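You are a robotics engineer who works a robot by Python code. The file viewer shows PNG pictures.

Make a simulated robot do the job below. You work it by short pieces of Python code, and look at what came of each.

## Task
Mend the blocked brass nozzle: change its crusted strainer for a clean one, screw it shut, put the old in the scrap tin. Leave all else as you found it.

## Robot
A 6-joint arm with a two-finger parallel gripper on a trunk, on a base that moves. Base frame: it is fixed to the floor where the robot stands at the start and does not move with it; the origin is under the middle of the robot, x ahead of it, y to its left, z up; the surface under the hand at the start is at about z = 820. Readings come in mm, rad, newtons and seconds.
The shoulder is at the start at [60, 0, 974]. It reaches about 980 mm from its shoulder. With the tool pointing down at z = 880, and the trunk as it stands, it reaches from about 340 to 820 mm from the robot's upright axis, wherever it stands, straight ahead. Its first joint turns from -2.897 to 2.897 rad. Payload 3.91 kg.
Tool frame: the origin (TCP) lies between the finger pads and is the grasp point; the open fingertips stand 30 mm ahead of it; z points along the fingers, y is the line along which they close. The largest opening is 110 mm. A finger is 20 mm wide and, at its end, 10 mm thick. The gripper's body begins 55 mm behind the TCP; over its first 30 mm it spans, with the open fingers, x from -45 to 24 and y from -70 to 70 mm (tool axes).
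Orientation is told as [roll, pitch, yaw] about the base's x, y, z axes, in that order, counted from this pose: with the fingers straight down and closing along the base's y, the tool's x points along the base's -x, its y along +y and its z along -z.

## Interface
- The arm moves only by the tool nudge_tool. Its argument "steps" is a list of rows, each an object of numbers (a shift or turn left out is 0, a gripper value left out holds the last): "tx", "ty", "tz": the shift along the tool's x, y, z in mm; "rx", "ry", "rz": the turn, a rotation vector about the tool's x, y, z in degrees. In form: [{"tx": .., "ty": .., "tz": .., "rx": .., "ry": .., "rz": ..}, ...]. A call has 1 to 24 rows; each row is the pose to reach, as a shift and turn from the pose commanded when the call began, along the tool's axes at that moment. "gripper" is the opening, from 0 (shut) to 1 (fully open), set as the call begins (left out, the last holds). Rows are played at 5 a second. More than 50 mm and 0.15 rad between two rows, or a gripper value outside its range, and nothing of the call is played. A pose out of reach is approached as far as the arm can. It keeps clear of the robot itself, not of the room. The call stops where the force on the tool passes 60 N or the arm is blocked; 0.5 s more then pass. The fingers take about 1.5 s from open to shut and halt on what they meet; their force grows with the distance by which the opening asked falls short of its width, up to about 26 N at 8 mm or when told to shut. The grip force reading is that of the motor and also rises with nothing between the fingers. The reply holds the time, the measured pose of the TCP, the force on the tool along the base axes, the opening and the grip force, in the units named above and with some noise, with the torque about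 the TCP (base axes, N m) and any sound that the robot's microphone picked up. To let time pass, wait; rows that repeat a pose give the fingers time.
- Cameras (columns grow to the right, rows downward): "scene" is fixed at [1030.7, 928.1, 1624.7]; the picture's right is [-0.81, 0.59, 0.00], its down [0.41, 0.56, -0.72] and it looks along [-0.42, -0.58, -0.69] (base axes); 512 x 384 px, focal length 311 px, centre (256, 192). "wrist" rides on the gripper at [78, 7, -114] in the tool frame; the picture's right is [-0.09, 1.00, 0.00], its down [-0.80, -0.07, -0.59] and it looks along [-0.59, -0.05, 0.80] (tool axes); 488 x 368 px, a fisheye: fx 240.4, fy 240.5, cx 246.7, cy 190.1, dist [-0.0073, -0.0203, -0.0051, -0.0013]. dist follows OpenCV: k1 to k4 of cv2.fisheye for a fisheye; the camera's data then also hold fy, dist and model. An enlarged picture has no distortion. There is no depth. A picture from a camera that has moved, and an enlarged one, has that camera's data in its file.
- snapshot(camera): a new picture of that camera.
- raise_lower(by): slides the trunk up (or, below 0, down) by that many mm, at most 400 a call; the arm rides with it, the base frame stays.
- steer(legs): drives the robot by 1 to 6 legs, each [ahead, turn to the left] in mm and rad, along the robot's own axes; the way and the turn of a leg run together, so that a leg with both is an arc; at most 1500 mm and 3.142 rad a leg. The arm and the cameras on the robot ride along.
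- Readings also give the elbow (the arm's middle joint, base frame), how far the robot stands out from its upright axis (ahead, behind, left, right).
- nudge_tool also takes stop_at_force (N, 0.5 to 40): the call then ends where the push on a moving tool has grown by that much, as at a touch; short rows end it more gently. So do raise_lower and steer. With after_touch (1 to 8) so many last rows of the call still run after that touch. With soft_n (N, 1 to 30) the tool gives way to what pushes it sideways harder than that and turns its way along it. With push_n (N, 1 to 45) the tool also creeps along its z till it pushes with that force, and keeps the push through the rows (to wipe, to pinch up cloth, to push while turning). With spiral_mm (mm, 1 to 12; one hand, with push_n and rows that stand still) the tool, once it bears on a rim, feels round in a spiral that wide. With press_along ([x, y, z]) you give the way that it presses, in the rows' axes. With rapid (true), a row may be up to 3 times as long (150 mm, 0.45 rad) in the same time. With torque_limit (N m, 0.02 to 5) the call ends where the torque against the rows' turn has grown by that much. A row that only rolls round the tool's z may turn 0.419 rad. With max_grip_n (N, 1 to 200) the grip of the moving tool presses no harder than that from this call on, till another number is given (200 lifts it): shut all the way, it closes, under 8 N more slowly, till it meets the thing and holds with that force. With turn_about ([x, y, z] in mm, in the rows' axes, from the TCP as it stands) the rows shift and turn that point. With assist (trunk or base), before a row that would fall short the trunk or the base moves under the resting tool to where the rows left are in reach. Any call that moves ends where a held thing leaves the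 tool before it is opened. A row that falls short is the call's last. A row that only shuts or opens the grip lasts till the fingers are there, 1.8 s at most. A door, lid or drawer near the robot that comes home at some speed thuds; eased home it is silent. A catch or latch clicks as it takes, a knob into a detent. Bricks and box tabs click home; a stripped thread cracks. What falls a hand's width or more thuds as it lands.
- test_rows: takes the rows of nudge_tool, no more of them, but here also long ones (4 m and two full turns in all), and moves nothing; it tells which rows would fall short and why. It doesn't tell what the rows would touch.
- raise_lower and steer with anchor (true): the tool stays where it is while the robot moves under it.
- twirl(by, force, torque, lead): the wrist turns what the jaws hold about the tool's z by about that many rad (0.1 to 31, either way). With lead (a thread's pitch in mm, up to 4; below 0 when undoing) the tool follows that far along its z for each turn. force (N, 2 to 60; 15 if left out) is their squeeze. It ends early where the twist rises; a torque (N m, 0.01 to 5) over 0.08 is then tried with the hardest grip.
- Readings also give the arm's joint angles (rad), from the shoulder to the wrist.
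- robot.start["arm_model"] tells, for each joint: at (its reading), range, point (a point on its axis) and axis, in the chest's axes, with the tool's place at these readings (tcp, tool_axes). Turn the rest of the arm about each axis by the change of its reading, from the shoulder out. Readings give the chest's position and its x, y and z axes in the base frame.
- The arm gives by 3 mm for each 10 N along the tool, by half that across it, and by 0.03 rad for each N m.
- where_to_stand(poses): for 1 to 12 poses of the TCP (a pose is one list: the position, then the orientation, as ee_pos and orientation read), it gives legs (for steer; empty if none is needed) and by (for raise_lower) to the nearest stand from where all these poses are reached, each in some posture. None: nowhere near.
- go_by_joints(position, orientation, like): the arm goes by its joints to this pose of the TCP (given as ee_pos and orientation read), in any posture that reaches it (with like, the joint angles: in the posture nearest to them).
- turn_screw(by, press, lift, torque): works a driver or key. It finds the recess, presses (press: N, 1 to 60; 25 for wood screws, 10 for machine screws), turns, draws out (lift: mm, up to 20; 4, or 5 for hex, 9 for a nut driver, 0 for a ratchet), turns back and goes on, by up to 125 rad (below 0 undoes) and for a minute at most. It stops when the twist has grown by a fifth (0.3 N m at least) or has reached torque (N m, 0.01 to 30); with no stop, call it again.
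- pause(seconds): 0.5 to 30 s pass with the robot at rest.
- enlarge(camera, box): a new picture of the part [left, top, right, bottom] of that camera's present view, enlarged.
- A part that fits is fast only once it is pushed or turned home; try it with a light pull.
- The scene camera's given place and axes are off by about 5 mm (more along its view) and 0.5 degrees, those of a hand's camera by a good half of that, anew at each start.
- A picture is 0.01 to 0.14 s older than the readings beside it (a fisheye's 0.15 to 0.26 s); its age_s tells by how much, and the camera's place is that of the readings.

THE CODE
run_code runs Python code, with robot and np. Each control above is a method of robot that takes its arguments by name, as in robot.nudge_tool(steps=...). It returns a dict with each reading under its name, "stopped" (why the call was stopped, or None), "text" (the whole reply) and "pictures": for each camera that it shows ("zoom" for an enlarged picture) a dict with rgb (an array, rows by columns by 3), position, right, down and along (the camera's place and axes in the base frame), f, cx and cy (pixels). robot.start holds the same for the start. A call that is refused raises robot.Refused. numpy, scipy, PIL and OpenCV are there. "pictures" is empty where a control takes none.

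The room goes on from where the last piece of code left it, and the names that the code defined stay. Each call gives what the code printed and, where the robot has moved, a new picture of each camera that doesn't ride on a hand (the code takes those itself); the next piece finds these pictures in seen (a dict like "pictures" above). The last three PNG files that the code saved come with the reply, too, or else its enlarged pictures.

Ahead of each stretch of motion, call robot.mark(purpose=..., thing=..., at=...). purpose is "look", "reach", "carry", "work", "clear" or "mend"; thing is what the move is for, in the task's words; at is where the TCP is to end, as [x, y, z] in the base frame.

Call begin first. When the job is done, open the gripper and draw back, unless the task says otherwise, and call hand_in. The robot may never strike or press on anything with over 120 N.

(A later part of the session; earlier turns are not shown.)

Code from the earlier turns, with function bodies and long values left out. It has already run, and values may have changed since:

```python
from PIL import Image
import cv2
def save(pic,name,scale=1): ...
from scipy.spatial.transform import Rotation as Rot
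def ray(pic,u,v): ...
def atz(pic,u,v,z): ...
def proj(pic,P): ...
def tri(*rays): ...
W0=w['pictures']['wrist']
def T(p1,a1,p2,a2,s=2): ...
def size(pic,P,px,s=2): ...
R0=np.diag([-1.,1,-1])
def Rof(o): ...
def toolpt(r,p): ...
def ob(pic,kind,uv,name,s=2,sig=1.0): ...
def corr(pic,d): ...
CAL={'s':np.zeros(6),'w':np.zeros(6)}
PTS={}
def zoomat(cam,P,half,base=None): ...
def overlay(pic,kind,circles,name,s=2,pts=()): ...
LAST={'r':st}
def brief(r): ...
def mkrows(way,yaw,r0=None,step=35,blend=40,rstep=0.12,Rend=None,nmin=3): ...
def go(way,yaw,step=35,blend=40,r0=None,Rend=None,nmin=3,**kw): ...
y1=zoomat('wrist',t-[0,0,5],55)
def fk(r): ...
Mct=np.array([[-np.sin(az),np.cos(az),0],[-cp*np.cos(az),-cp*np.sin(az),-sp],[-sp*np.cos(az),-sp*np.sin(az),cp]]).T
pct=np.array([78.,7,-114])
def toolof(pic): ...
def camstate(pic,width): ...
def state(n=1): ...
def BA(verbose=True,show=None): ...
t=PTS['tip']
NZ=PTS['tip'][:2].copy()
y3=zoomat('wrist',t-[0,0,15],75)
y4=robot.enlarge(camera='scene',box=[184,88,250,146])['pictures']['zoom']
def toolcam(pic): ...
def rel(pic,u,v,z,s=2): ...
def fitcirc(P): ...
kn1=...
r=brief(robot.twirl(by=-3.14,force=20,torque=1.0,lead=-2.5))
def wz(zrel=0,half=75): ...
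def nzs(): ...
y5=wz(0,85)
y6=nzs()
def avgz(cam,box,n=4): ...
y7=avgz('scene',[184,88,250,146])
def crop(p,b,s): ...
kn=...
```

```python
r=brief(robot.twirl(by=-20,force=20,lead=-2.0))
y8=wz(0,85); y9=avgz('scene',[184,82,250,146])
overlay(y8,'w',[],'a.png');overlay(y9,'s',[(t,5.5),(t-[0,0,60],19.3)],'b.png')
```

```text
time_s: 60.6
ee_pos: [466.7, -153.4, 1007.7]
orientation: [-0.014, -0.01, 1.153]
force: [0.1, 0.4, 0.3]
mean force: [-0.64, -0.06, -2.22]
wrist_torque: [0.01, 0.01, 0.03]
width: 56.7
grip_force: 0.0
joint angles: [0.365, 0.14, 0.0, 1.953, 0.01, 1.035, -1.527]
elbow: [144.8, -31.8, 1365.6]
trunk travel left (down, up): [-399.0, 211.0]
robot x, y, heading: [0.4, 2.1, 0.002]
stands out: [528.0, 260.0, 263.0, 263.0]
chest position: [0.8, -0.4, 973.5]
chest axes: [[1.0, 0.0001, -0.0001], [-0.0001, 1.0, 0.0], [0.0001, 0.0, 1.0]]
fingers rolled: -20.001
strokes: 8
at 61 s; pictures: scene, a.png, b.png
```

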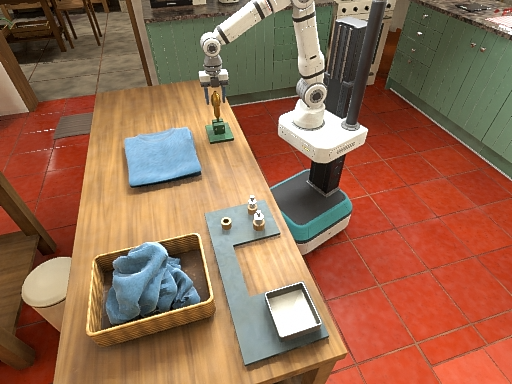

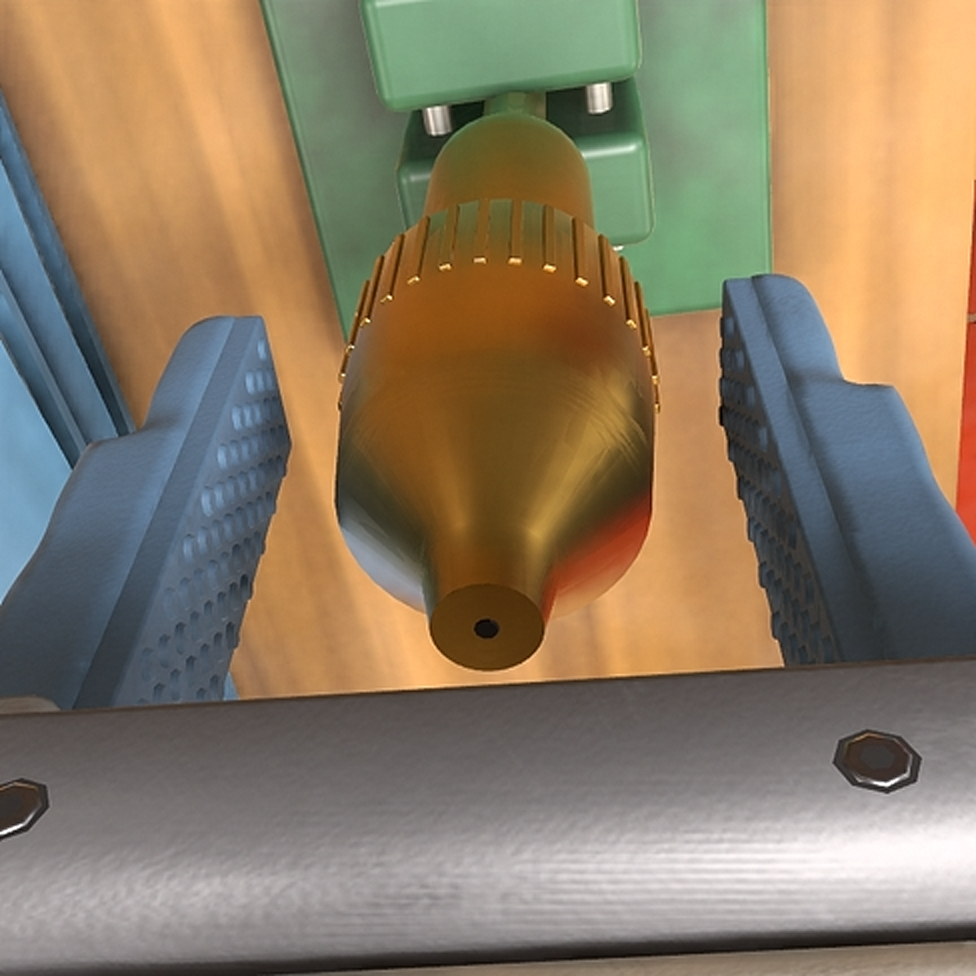

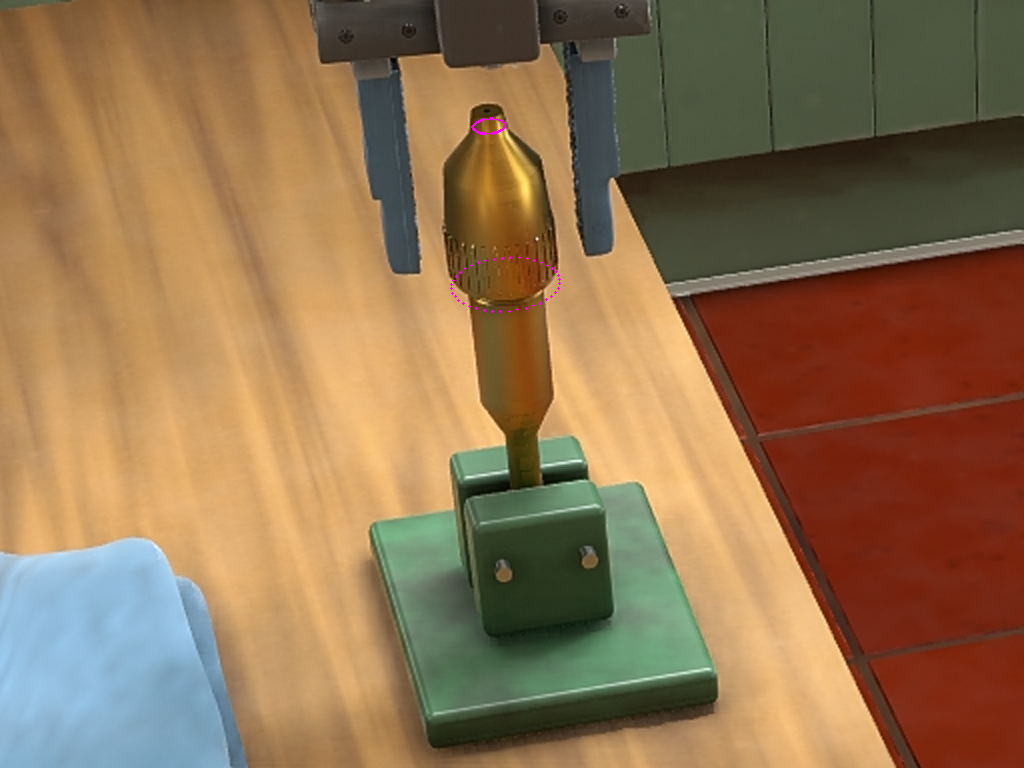

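```python
ob(y8,'w',(486,628.5),'tip2',sig=0.7);ob(y9,'s',(487,110),'tip2',sig=0.7)
y10=robot.snapshot(camera='wrist')['pictures']['wrist']
r8=r
r=brief(robot.twirl(by=-9,force=20,lead=-1.8))
y11=wz(0,85); y12=avgz('scene',[184,82,250,146])
overlay(y11,'w',[],'a.png');overlay(y12,'s',[(t,5.5),(t-[0,0,60],19.3)],'b.png')
BA(show=['tip','tip2'])
```

```text
time_s: 90.1
ee_pos: [465.5, -155.1, 1015.0]
orientation: [-0.005, -0.019, 0.733]
force: [0.4, 0.4, -0.5]
wrist_torque: [-0.03, -0.01, 0.01]
width: 36.6
grip_force: 17.8
joint angles: [0.37, 0.131, 0.0, 1.943, 0.017, 1.054, -1.11]
elbow: [143.3, -30.9, 1367.1]
trunk travel left (down, up): [-399.0, 211.0]
robot x, y, heading: [0.4, 2.1, 0.002]
stands out: [521.0, 260.0, 263.0, 263.0]
chest position: [0.8, -0.4, 973.4]
chest axes: [[1.0, 0.0001, -0.0001], [-0.0001, 1.0, 0.0], [0.0001, 0.0, 1.0]]
fingers rolled: -9.006
strokes: 4
stopped: it has come off its thread and is still held
scene [-3.39  4.35 -7.1 ] [-0.24 -0.48  0.32] wrist [2.66 0.63 1.71] [ 0.01  0.01 -0.32] sd [0.43 0.57 0.78] finger [ 9.63  0.69 29.98] cost 5.9945397336506545
tip [ 467.77 -154.15 1024.03] [0.39 0.39 0.71]
tip2 [ 467.91 -153.31 1030.21] [0.44 0.55 0.71]
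[]
at 90 s; pictures: scene, a.png, b.png
```

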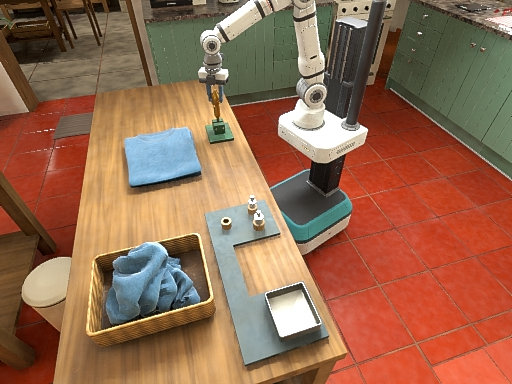

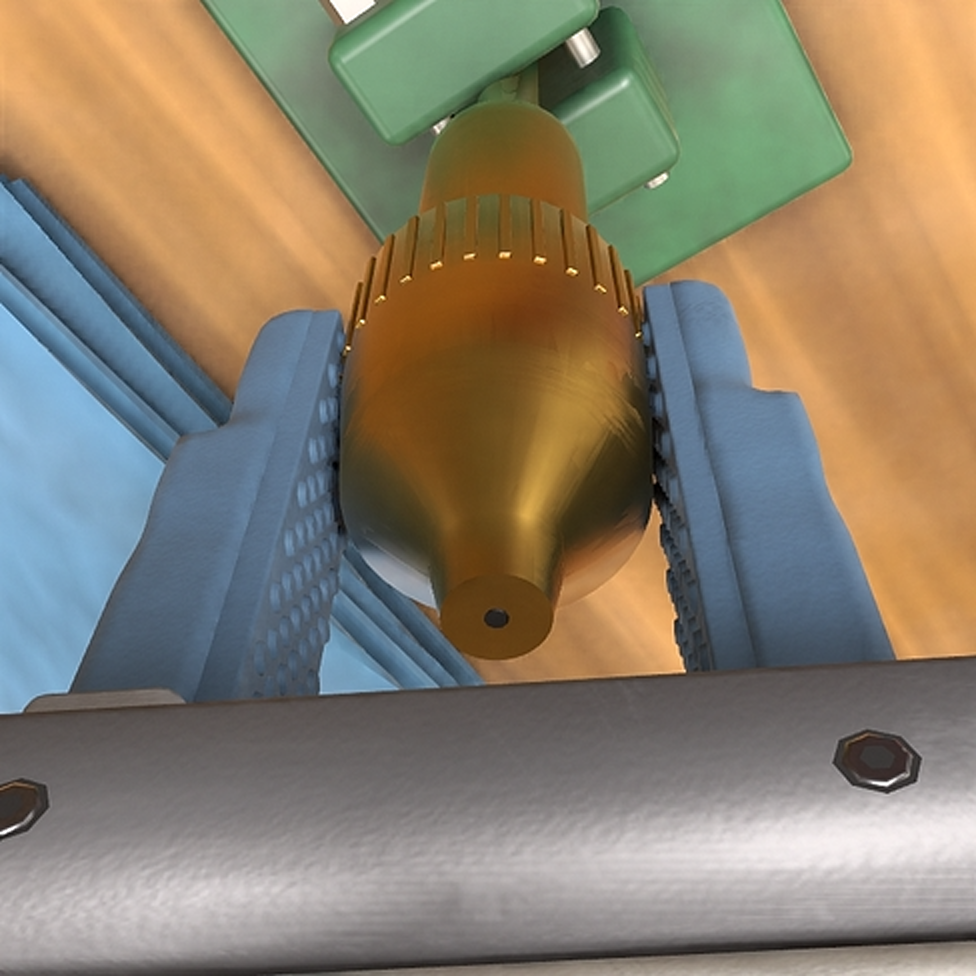

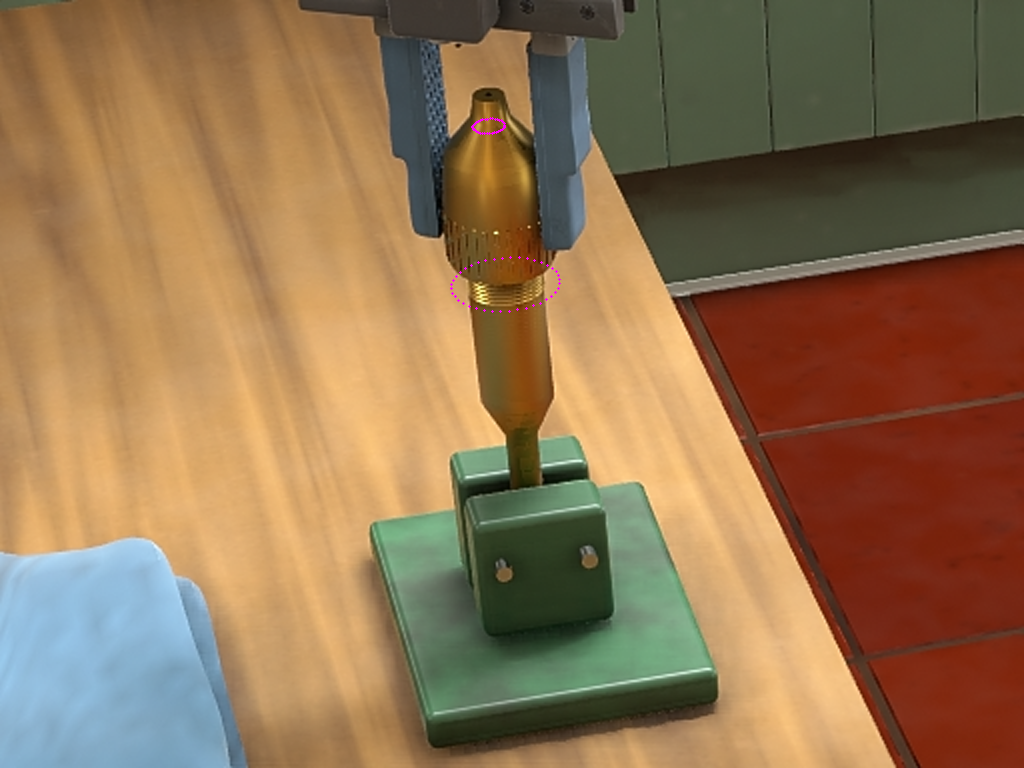

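```python
kn=[(347,350),(361,324),(380,298),(405,278),(436,264),(469,256),(505,254),(540,259),(571,270),(599,287),(622,310),(638,334)]
for z in (-18,-19,-20,-21): print(z,fitcirc([rel(y11,u,v,z) for u,v in kn]),rel(y11,497,617.5,z+41))
s_=state(); p=s_['ee_pos']; print(p)
CAPXY=np.array([535.,35.])
robot.mark(purpose='carry',thing='cap of the brass nozzle, to the table',at=[535.,35.,859.])
r=go([[p[0],p[1],1085],[520,-10,1050],[535,35,960],[535,35,869]],0.73,step=30,blend=25)
y13=avgz('scene',[195,88,239,121]); y14=zoomat('scene',[535,35,850],24)
save(y13,'a.png',2);save(y14,'b.png',2)
```

```text
-18 (array([-1.89,  0.31]), np.float64(18.73), np.float64(0.06)) [-1.88  0.98 23.  ]
-19 (array([-1.32,  0.24]), np.float64(18.87), np.float64(0.06)) [-1.05  0.88 22.  ]
-20 (array([-0.75,  0.17]), np.float64(19.01), np.float64(0.06)) [-0.23  0.79 21.  ]
-21 (array([-0.18,  0.1 ]), np.float64(19.15), np.float64(0.06)) [ 0.6   0.69 20.  ]
[ 465.33 -154.8  1015.2 ]
time_s: 94.1
ee_pos: [537.6, 35.8, 867.8]
orientation: [-0.002, -0.001, 0.73]
force: [-0.8, -1.2, -1.7]
wrist_torque: [0.01, 0.01, 0.0]
width: 36.5
grip_force: 25.9
joint angles: [-0.073, 0.431, 0.0, 1.972, 0.0, 0.737, -0.658]
elbow: [260.2, 15.8, 1321.9]
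joints allow a turn about the tool's z of: [3.665, -2.269]
trunk travel left (down, up): [-399.0, 211.0]
robot x, y, heading: [0.4, 2.1, 0.002]
stands out: [593.0, 260.0, 263.0, 263.0]
chest position: [0.8, -0.4, 973.4]
chest axes: [[1.0, 0.0, -0.0001], [0.0, 1.0, 0.0], [0.0001, 0.0, 1.0]]
at 94 s; pictures: scene, a.png, b.png
```

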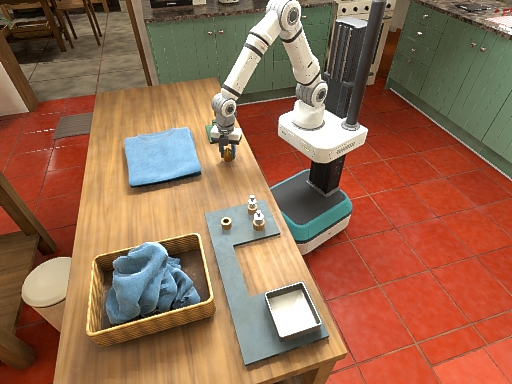

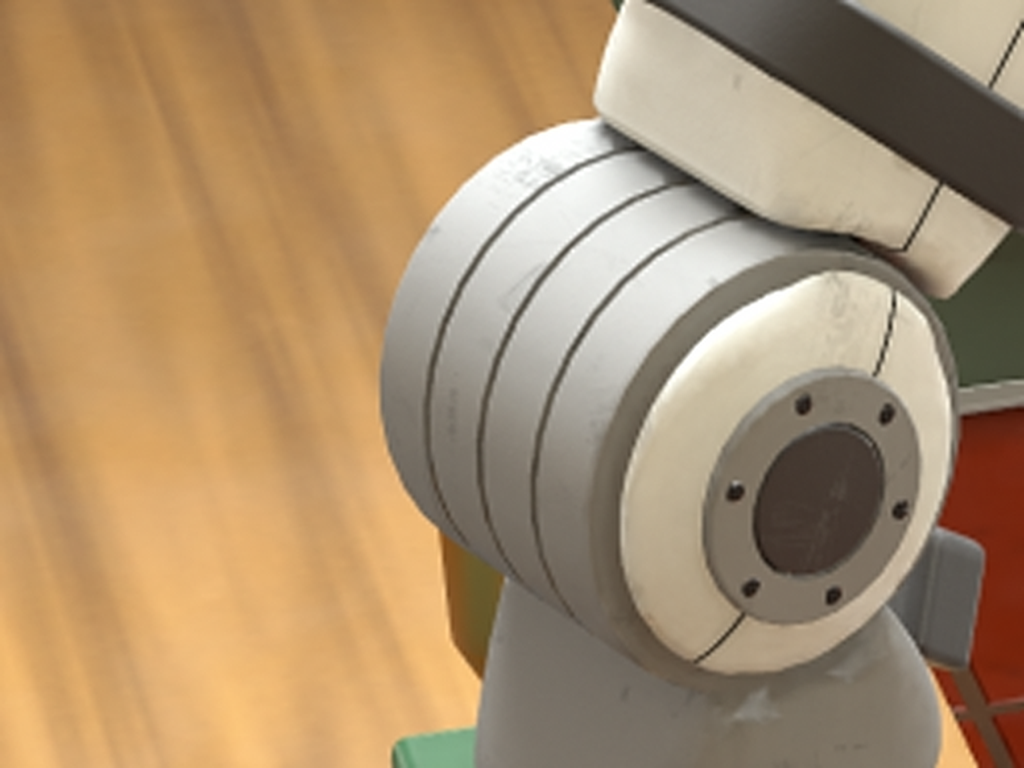

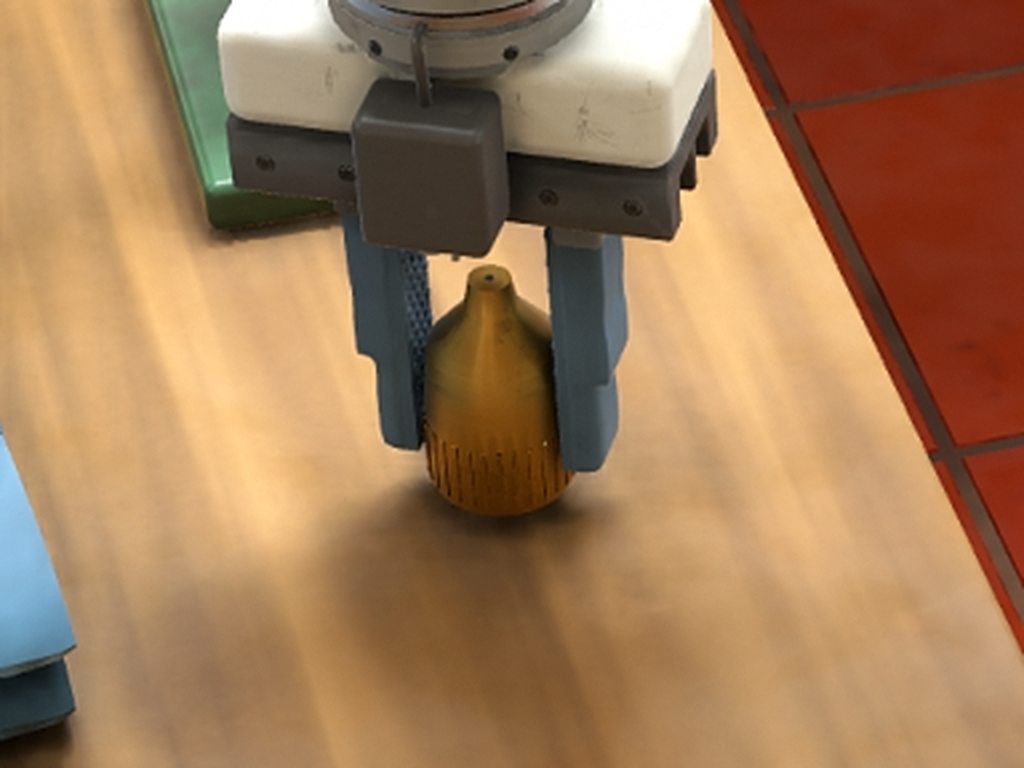

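```python
r=brief(robot.nudge_tool(steps=[dict(tz=float(z)) for z in (2.5,4.5,6,7.5,9,10.5,12,13.5,15)],stop_at_force=3))
y15=wz(0,85); y16=zoomat('scene',[535,35,850],24)
save(y15,'a.png',2);save(y16,'b.png',2)
```

```text
time_s: 96.0
ee_pos: [537.0, 34.8, 860.8]
orientation: [-0.001, -0.001, 0.73]
force: [0.1, -0.5, 1.7]
wrist_torque: [0.01, 0.01, 0.01]
width: 36.5
grip_force: 25.8
joint angles: [-0.075, 0.44, 0.0, 1.979, 0.0, 0.719, -0.656]
elbow: [263.8, 15.3, 1317.0]
joints allow a turn about the tool's z of: [3.665, -2.269]
trunk travel left (down, up): [-399.0, 211.0]
robot x, y, heading: [0.4, 2.1, 0.002]
stands out: [592.0, 260.0, 263.0, 263.0]
chest position: [0.8, -0.4, 973.4]
chest axes: [[1.0, 0.0, -0.0001], [0.0, 1.0, 0.0], [0.0001, 0.0, 1.0]]
stopped in row 7: the force on the tool changed by as much as was asked; the commanded pose now lies on the row's line, as far along as the tool got
at 96 s; pictures: scene, a.png, b.png
```

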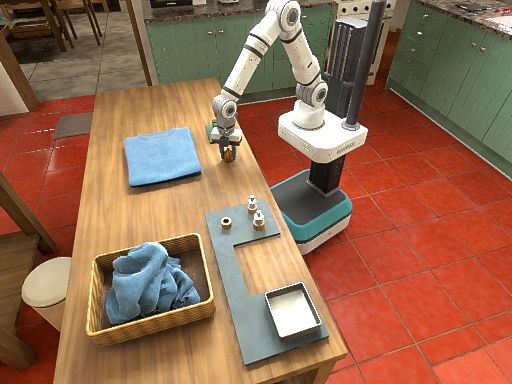

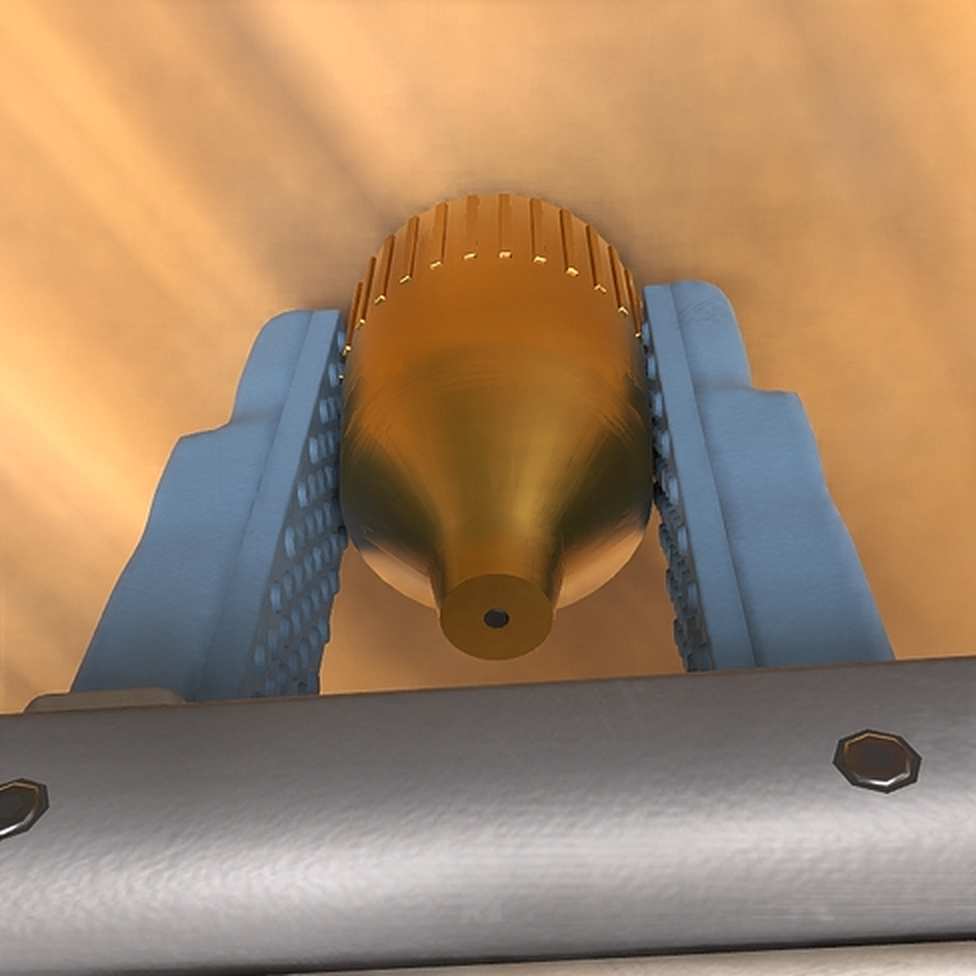

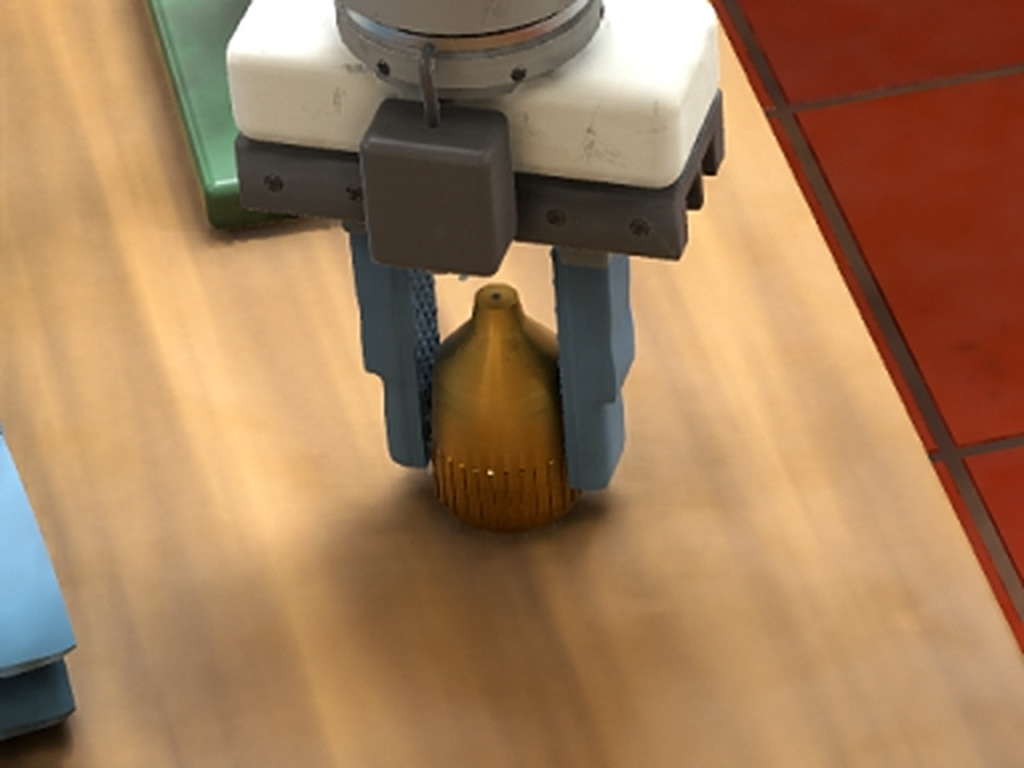

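```python
ob(y15,'w',(497,617.5),'capT',sig=0.7);ob(y16,'s',(496.5,296),'capT',sig=0.7)
CAPTCP=state()['ee_pos'].copy(); print(CAPTCP)
robot.mark(purpose='clear',thing='cap of the brass nozzle',at=[537.,35.,930.])
r=robot.nudge_tool(steps=[{}],gripper=0.47); LAST['r']=r; print(r['width'],r['stopped'])
robot.mark(purpose='reach',thing='crusted strainer in the nozzle',at=[float(NZ[0]),float(NZ[1]),1015.])
p=state()['ee_pos']
r=go([[p[0],p[1],950],[500,-62,1066],[NZ[0],NZ[1],1066],[NZ[0],NZ[1],1056]],0.9,step=35,blend=40)
y17=avgz('scene',[192,86,242,124]); y18=zoomat('wrist',[NZ[0],NZ[1],990],40)
save(y17,'a.png',2);save(y18,'b.png',2)
```

```text
[536.5   35.35 860.77]
51.3 None
time_s: 99.6
ee_pos: [468.9, -151.9, 1055.1]
orientation: [0.006, 0.0, 0.899]
force: [-0.3, 0.0, 0.8]
wrist_torque: [-0.02, 0.01, 0.03]
width: 51.3
grip_force: 0.1
joint angles: [0.36, 0.108, 0.0, 1.857, 0.003, 1.183, -1.258]
elbow: [135.7, -28.5, 1367.3]
joints allow a turn about the tool's z of: [4.189, -1.745]
trunk travel left (down, up): [-399.0, 211.0]
robot x, y, heading: [0.4, 2.1, 0.002]
stands out: [527.0, 260.0, 263.0, 263.0]
chest position: [0.8, -0.4, 973.4]
chest axes: [[1.0, 0.0, -0.0001], [0.0, 1.0, 0.0], [0.0001, 0.0, 1.0]]
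at 100 s; pictures: scene, a.png, b.png
```

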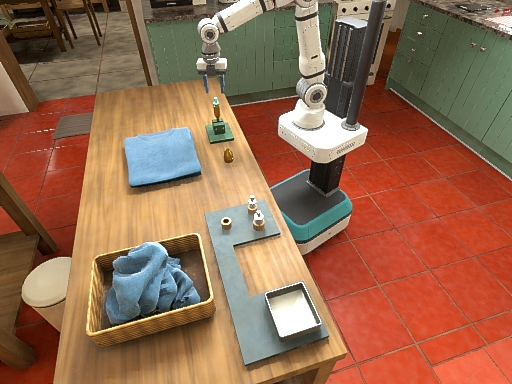

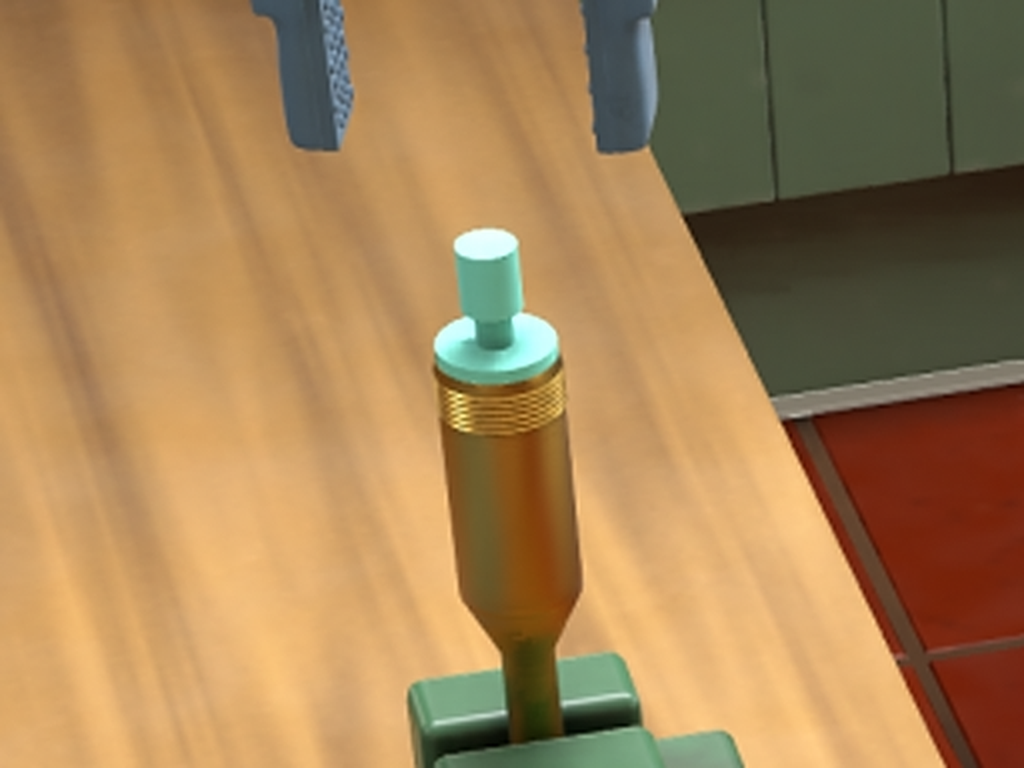

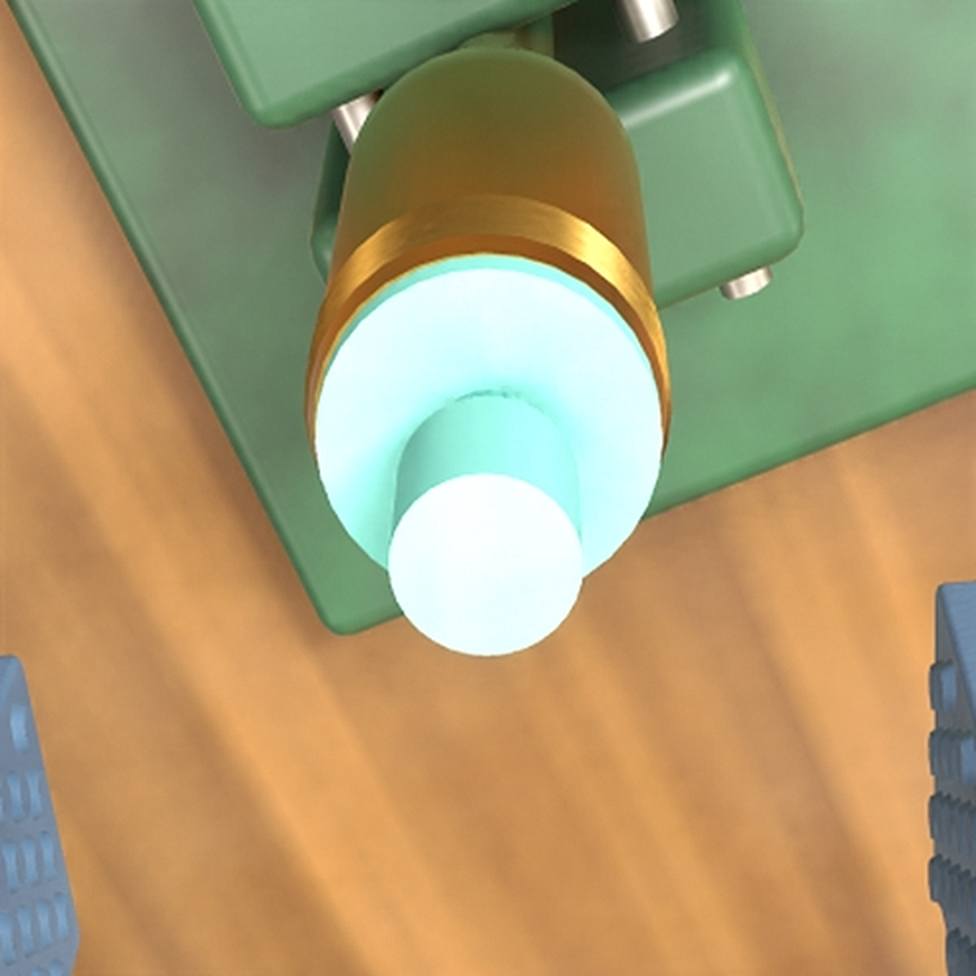

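```python
ob(y18,'w',(485.5,564),'kO',sig=0.7);ob(y17,'s',(486,244),'kO',sig=0.7)
c2=camstate(y18,51.3)
ob(y18,'w',(941,585),('F',c2,1,1),sig=1.5);ob(y18,'w',(18,657),('F',c2,1,-1),sig=1.5);ob(y18,'w',(80,942),('F',c2,-1,-1),sig=1.5)
BA(show=['tip','kO','capT','kA','kB'])
k=PTS['kO']
overlay(y18,'w',[(k,6.5),(k-[0,0,14],6.5),(k-[0,0,22],12.8),(k-[0,0,24.5],12.8)],'a.png')
overlay(y17,'s',[(k,6.5),(k-[0,0,14],6.5),(k-[0,0,22],12.8),(k-[0,0,24.5],12.8)],'b.png')
print(size(y18,k,194),size(y18,k-[0,0,22],346),size(y17,k-[0,0,22],124))
print(fk(r),toolof(y18)[0],state()['ee_pos'],state()['orientation']*1000)
for z in (-51,-52,-53,-54): print(rel(y18,485.5,564,z))
```

```text
scene [-3.06  4.05 -8.44] [-0.27 -0.47  0.27] wrist [2.54 0.77 1.18] [ 0.04  0.05 -0.31] sd [0.38 0.55 0.7 ] finger [ 9.67  0.89 29.99] cost 8.294465013144821
capT [536.32  36.82 880.56] [0.59 0.56 0.95]
kA [629.82 336.74 904.23] [1.2  1.58 1.6 ]
kB [651.79 403.5  904.23] [1.28 1.71 1.73]
kO [ 467.36 -154.23  998.81] [0.37 0.41 0.71]
tip [ 467.75 -154.08 1024.03] [0.37 0.37 0.71]
[]
13.15511242529171 25.723951180072532 25.978945062434143
[ 468.6  -153.31 1054.9 ] [ 467.94 -153.3  1055.66] [ 468.42 -152.6  1055.38] [  5.44  -1.89 898.31]
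[ -3.84  -0.25 -51.  ]
[ -3.4   -0.31 -52.  ]
[ -2.96  -0.37 -53.  ]
[ -2.52  -0.43 -54.  ]
at 100 s; pictures: a.png, b.png
```

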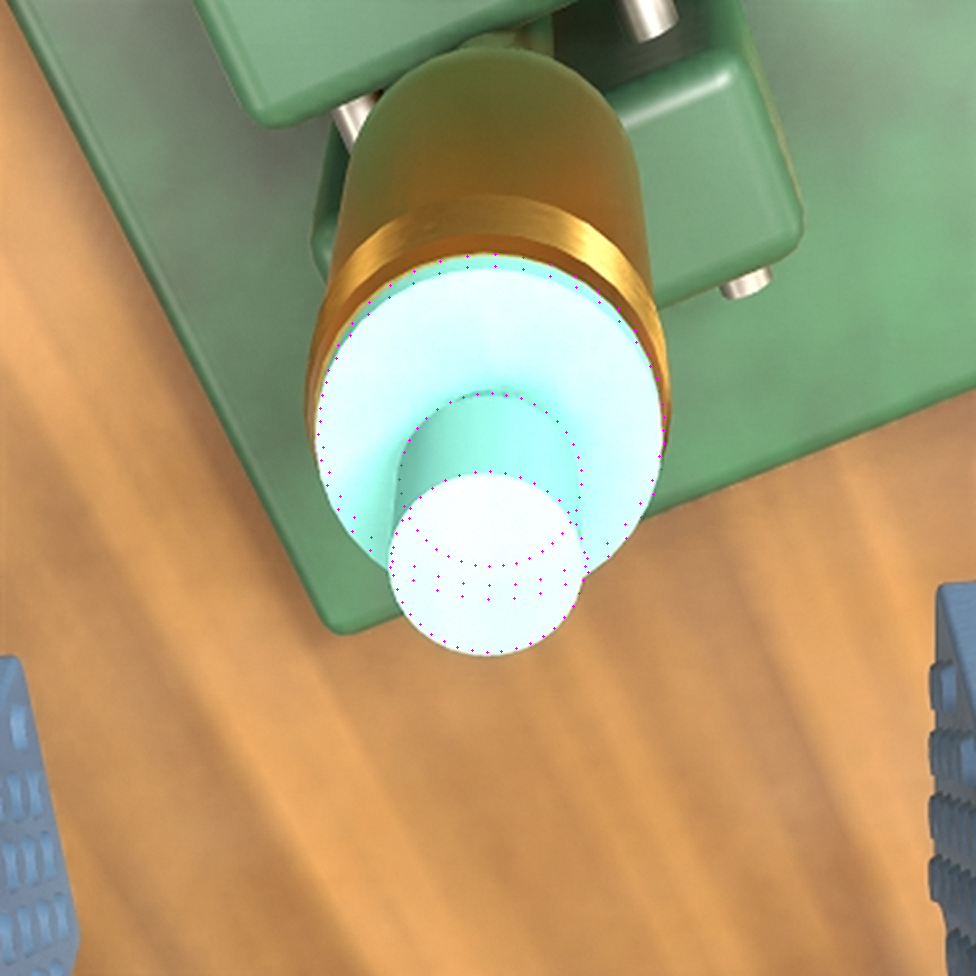

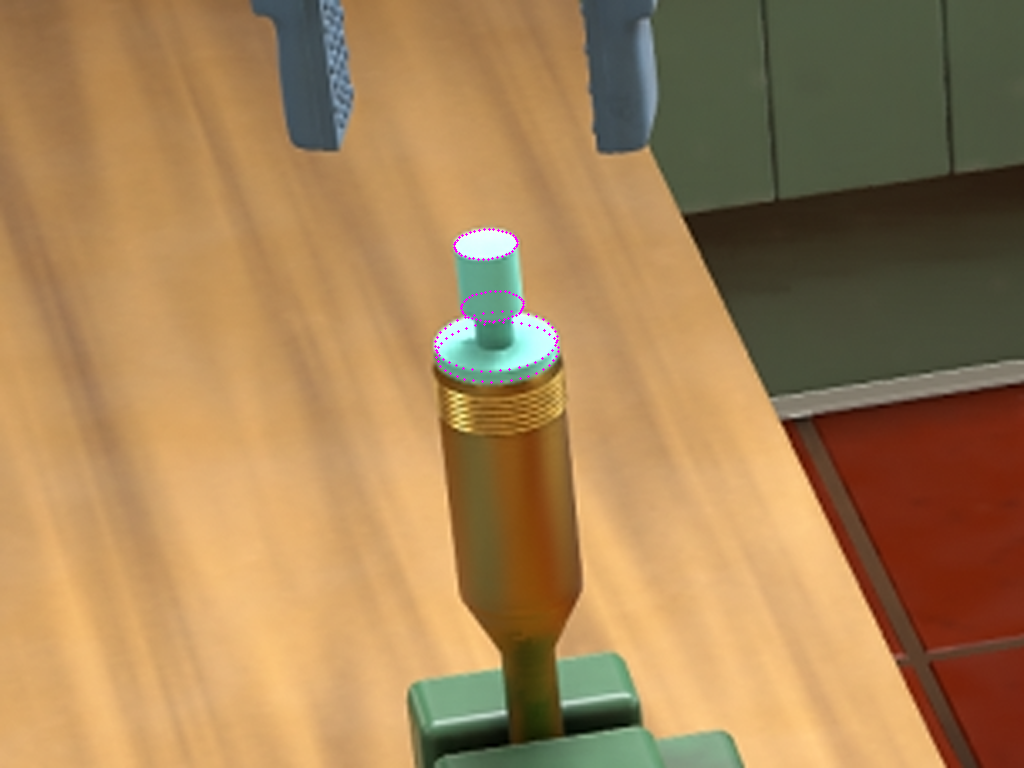

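```python
NZ=(PTS['tip'][:2]+PTS['kO'][:2])/2
robot.mark(purpose='reach',thing='crusted strainer in the nozzle',at=[float(NZ[0]),float(NZ[1]),1011.])
def state(n=1):
    c_=camstate(robot.snapshot(camera='wrist')['pictures']['wrist'],LAST['r']['width'])
    o=dict(LAST['r']); o['ee_pos']=(c_['ee_pos']+np.array(o['ee_pos'])+fk(o)-[0.6,-0.2,0.1])/3
    o['orientation']=Rot.from_euler('xyz',[c_['orientation'],o['orientation']]).mean().as_euler('xyz'); return o
s_=state(); s_['orientation']=s_['orientation']*[0.5,0.5,1]; s_['ee_pos']=s_['ee_pos']*0.6+0.4*np.array([467.8,-154.2,1056])
r=go([[NZ[0],NZ[1],1011]],0.9,step=18,gripper=0.27,r0=s_)
y19=wz(-20,50); y20=avgz('scene',[192,86,242,124])
s_=state(); print(s_['ee_pos'],s_['orientation']*1000)
zz=998.8-s_['ee_pos'][2]
overlay(toolcam(y19),'w',[([0,0,zz],6.5),([0,0,zz-22],12.8)],'a.png');save(y20,'b.png',2)
```

```text
time_s: 100.8
ee_pos: [467.7, -154.7, 1011.7]
orientation: [-0.002, -0.001, 0.898]
force: [-0.5, -0.1, -1.1]
wrist_torque: [-0.03, 0.0, 0.03]
width: 29.4
grip_force: 0.1
joint angles: [0.361, 0.141, 0.0, 1.939, 0.0, 1.059, -1.26]
elbow: [148.7, -34.7, 1361.8]
joints allow a turn about the tool's z of: [4.189, -1.745]
trunk travel left (down, up): [-399.0, 211.0]
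robot x, y, heading: [0.4, 2.1, 0.002]
stands out: [526.0, 260.0, 263.0, 263.0]
chest position: [0.7, -0.4, 973.4]
chest axes: [[1.0, 0.0, -0.0001], [0.0, 1.0, 0.0], [0.0001, 0.0, 1.0]]
[ 467.33 -154.27 1011.57] [ -2.08  -1.26 899.54]
at 101 s; pictures: scene, a.png, b.png
```

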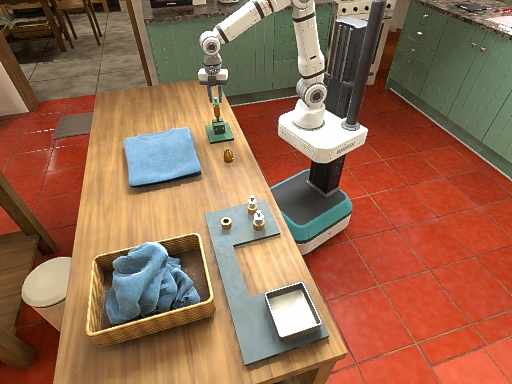

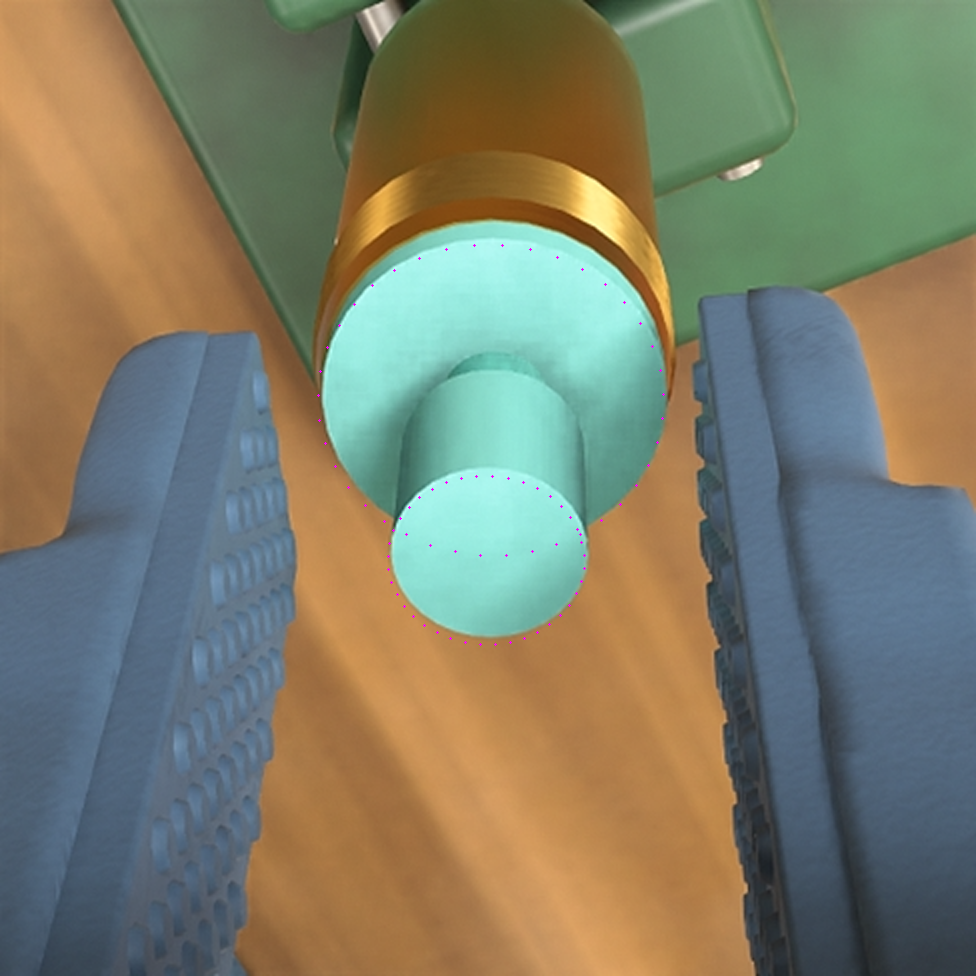

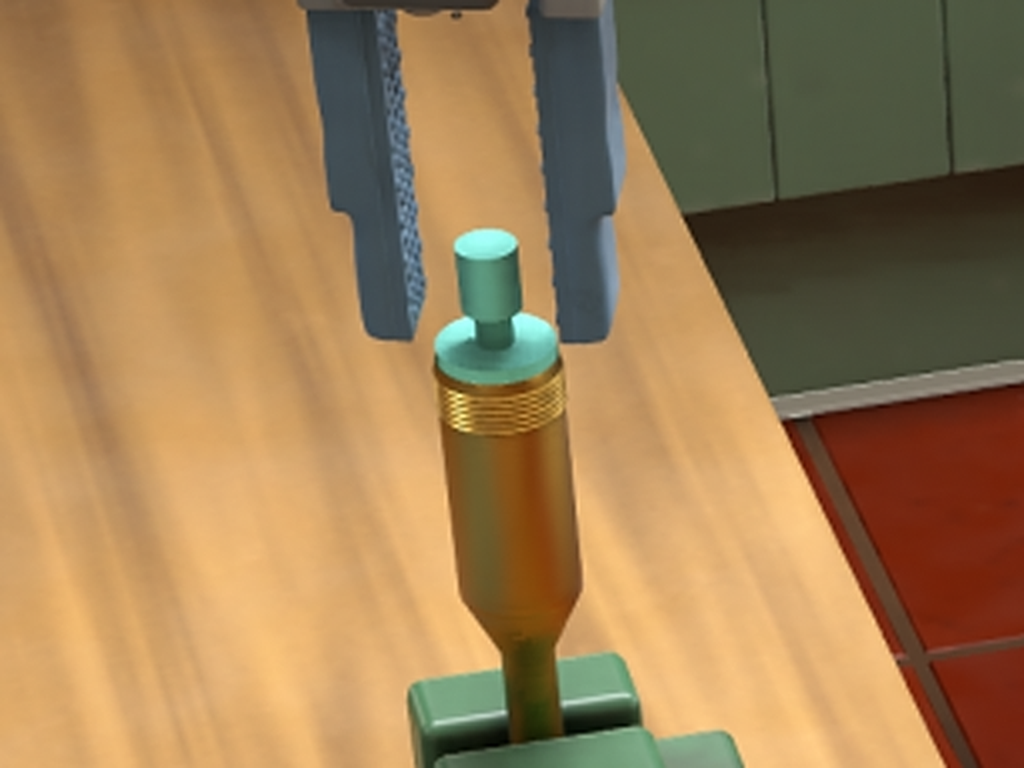

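```python
r=brief(robot.nudge_tool(steps=[{}],gripper=0))
robot.mark(purpose='work',thing='pull the crusted strainer out of the nozzle',at=[float(NZ[0]),float(NZ[1]),1091.])
r=brief(robot.nudge_tool(steps=[dict(tz=-float(z)) for z in (2,5,10,16,23,31,40,50,60,69,76,80)]))
y21=wz(-35,50); y22=avgz('scene',[186,72,246,117])
save(y21,'a.png',2);save(y22,'b.png',2)
```

```text
time_s: 101.8
ee_pos: [467.9, -154.7, 1011.4]
orientation: [-0.002, -0.001, 0.898]
force: [0.4, 0.4, 0.1]
mean force: [0.07, 0.03, -0.05]
wrist_torque: [-0.03, 0.03, 0.0]
width: 11.7
grip_force: 25.7
joint angles: [0.361, 0.141, 0.0, 1.939, 0.0, 1.059, -1.26]
elbow: [147.4, -32.8, 1362.7]
joints allow a turn about the tool's z of: [4.189, -1.745]
trunk travel left (down, up): [-399.0, 211.0]
robot x, y, heading: [0.4, 2.1, 0.002]
stands out: [526.0, 260.0, 263.0, 263.0]
chest position: [0.8, -0.4, 973.4]
chest axes: [[1.0, 0.0, -0.0001], [0.0, 1.0, 0.0], [0.0001, 0.0, 1.0]]
time_s: 104.5
ee_pos: [467.4, -154.2, 1092.5]
orientation: [-0.002, -0.001, 0.898]
force: [-0.3, -0.2, -0.4]
wrist_torque: [0.01, 0.0, -0.01]
width: 11.7
grip_force: 26.3
joint angles: [0.361, 0.082, 0.0, 1.784, 0.0, 1.274, -1.258]
elbow: [124.2, -24.7, 1369.7]
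joints allow a turn about the tool's z of: [4.189, -1.745]
trunk travel left (down, up): [-399.0, 211.0]
robot x, y, heading: [0.4, 2.1, 0.002]
stands out: [526.0, 260.0, 263.0, 263.0]
chest position: [0.8, -0.4, 973.4]
chest axes: [[1.0, 0.0, -0.0001], [0.0, 1.0, 0.0], [0.0001, 0.0, 1.0]]
at 105 s; pictures: scene, a.png, b.png
```

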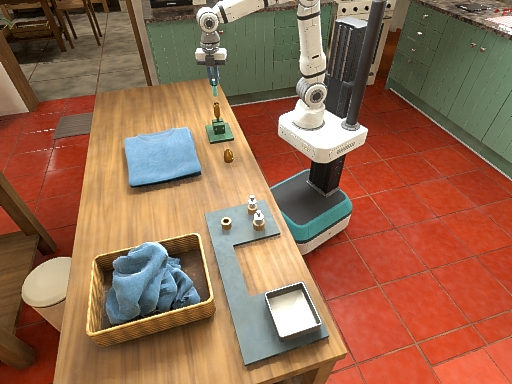

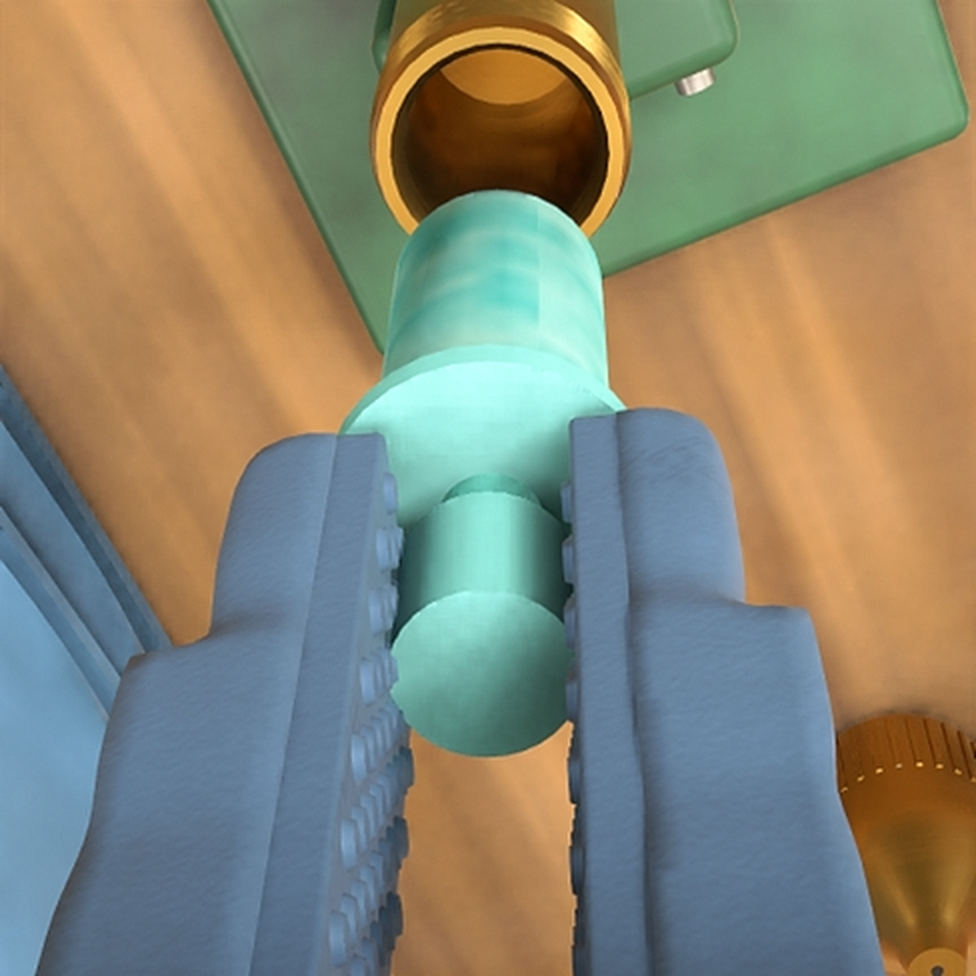

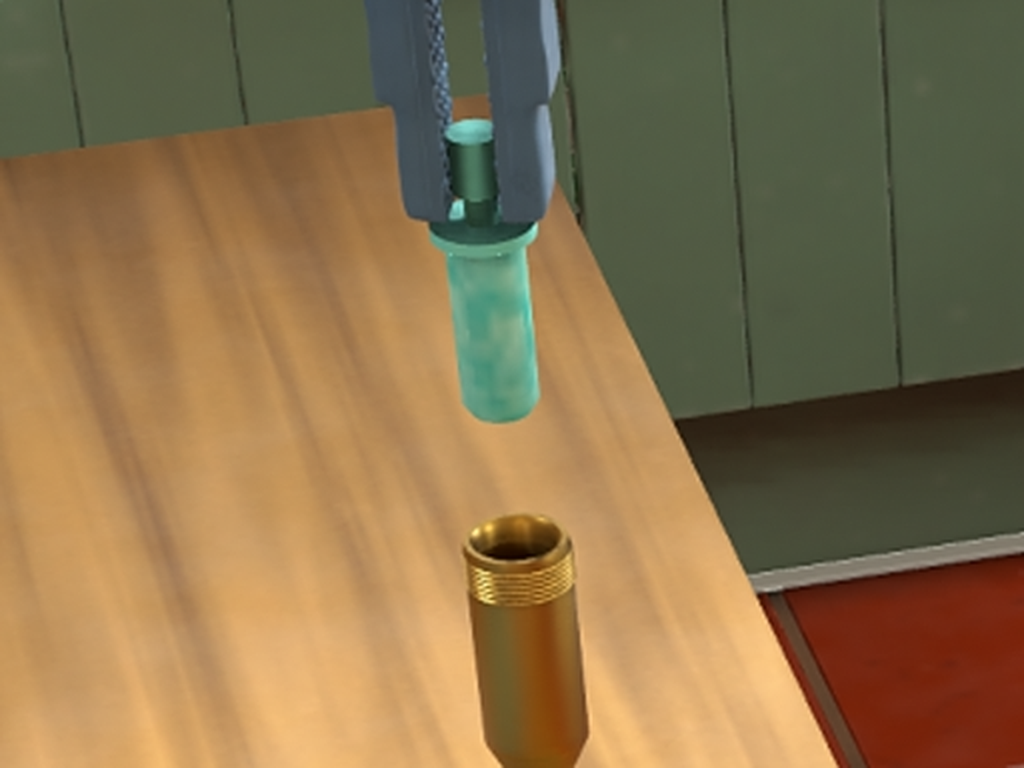

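```python
s_=state()
# mouth of the nozzle, for later
ob(y22,'s',(517,536.5),'mouth',sig=1.0); ob(y21,'w',(499.5,151),'mouth',sig=1.5)
BA(show=['mouth','tip','kO','hC','kA'])
print('bore',size(y21,PTS['mouth'],218),'rim',size(y21,PTS['mouth'],243))
for L in (40,42,44,46): print(L,proj(corr(toolcam(y21),CAL['w']),[-0.6-9.1,0,-12.7-24.5-L])*2)
robot.mark(purpose='carry',thing='crusted strainer, to the empty holder',at=[736.,338.,915.])
r=brief(robot.steer(legs=[[0,1.26],[335,0],[0,-0.9]]))
y23=robot.snapshot(camera='wrist')['pictures']['wrist']; save(y23,'a.png',2)
y24=zoomat('wrist',[680,360,870],50); save(y24,'b.png',2)
```

```text
scene [-3.03  4.05 -8.47] [-0.27 -0.47  0.27] wrist [2.53 0.77 1.18] [ 0.04  0.05 -0.31] sd [0.37 0.55 0.7 ] finger [ 9.67  0.89 29.99] cost 8.296182836390004
hC [736.12 338.77 856.74] [1.35 1.62 1.79]
kA [629.83 336.75 904.24] [1.19 1.55 1.59]
kO [ 467.36 -154.23  998.81] [0.36 0.41 0.71]
mouth [ 467.43 -153.9   974.29] [0.48 0.55 0.87]
tip [ 467.75 -154.08 1024.03] [0.36 0.37 0.71]
[]
bore 23.186326732675603 rim 25.845309156147575
40 [487.91 193.84]
42 [488.27 185.99]
44 [488.62 178.27]
46 [488.97 170.68]
time_s: 112.9
ee_pos: [598.3, 343.3, 1093.0]
orientation: [-0.003, 0.004, 1.241]
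force: [-0.1, -0.4, -0.1]
wrist_torque: [-0.01, 0.03, -0.05]
width: 11.7
grip_force: 26.3
joint angles: [0.358, 0.082, 0.0, 1.784, -0.003, 1.274, -1.255]
elbow: [232.9, 348.7, 1369.6]
trunk travel left (down, up): [-399.0, 211.0]
robot x, y, heading: [104.9, 330.1, 0.35]
stands out: [526.0, 260.0, 263.0, 263.0]
chest position: [106.4, 329.3, 973.9]
chest axes: [[0.9415, 0.3371, 0.0001], [-0.3371, 0.9415, 0.0001], [-0.0001, -0.0001, 1.0]]
at 113 s; pictures: scene, a.png, b.png
```

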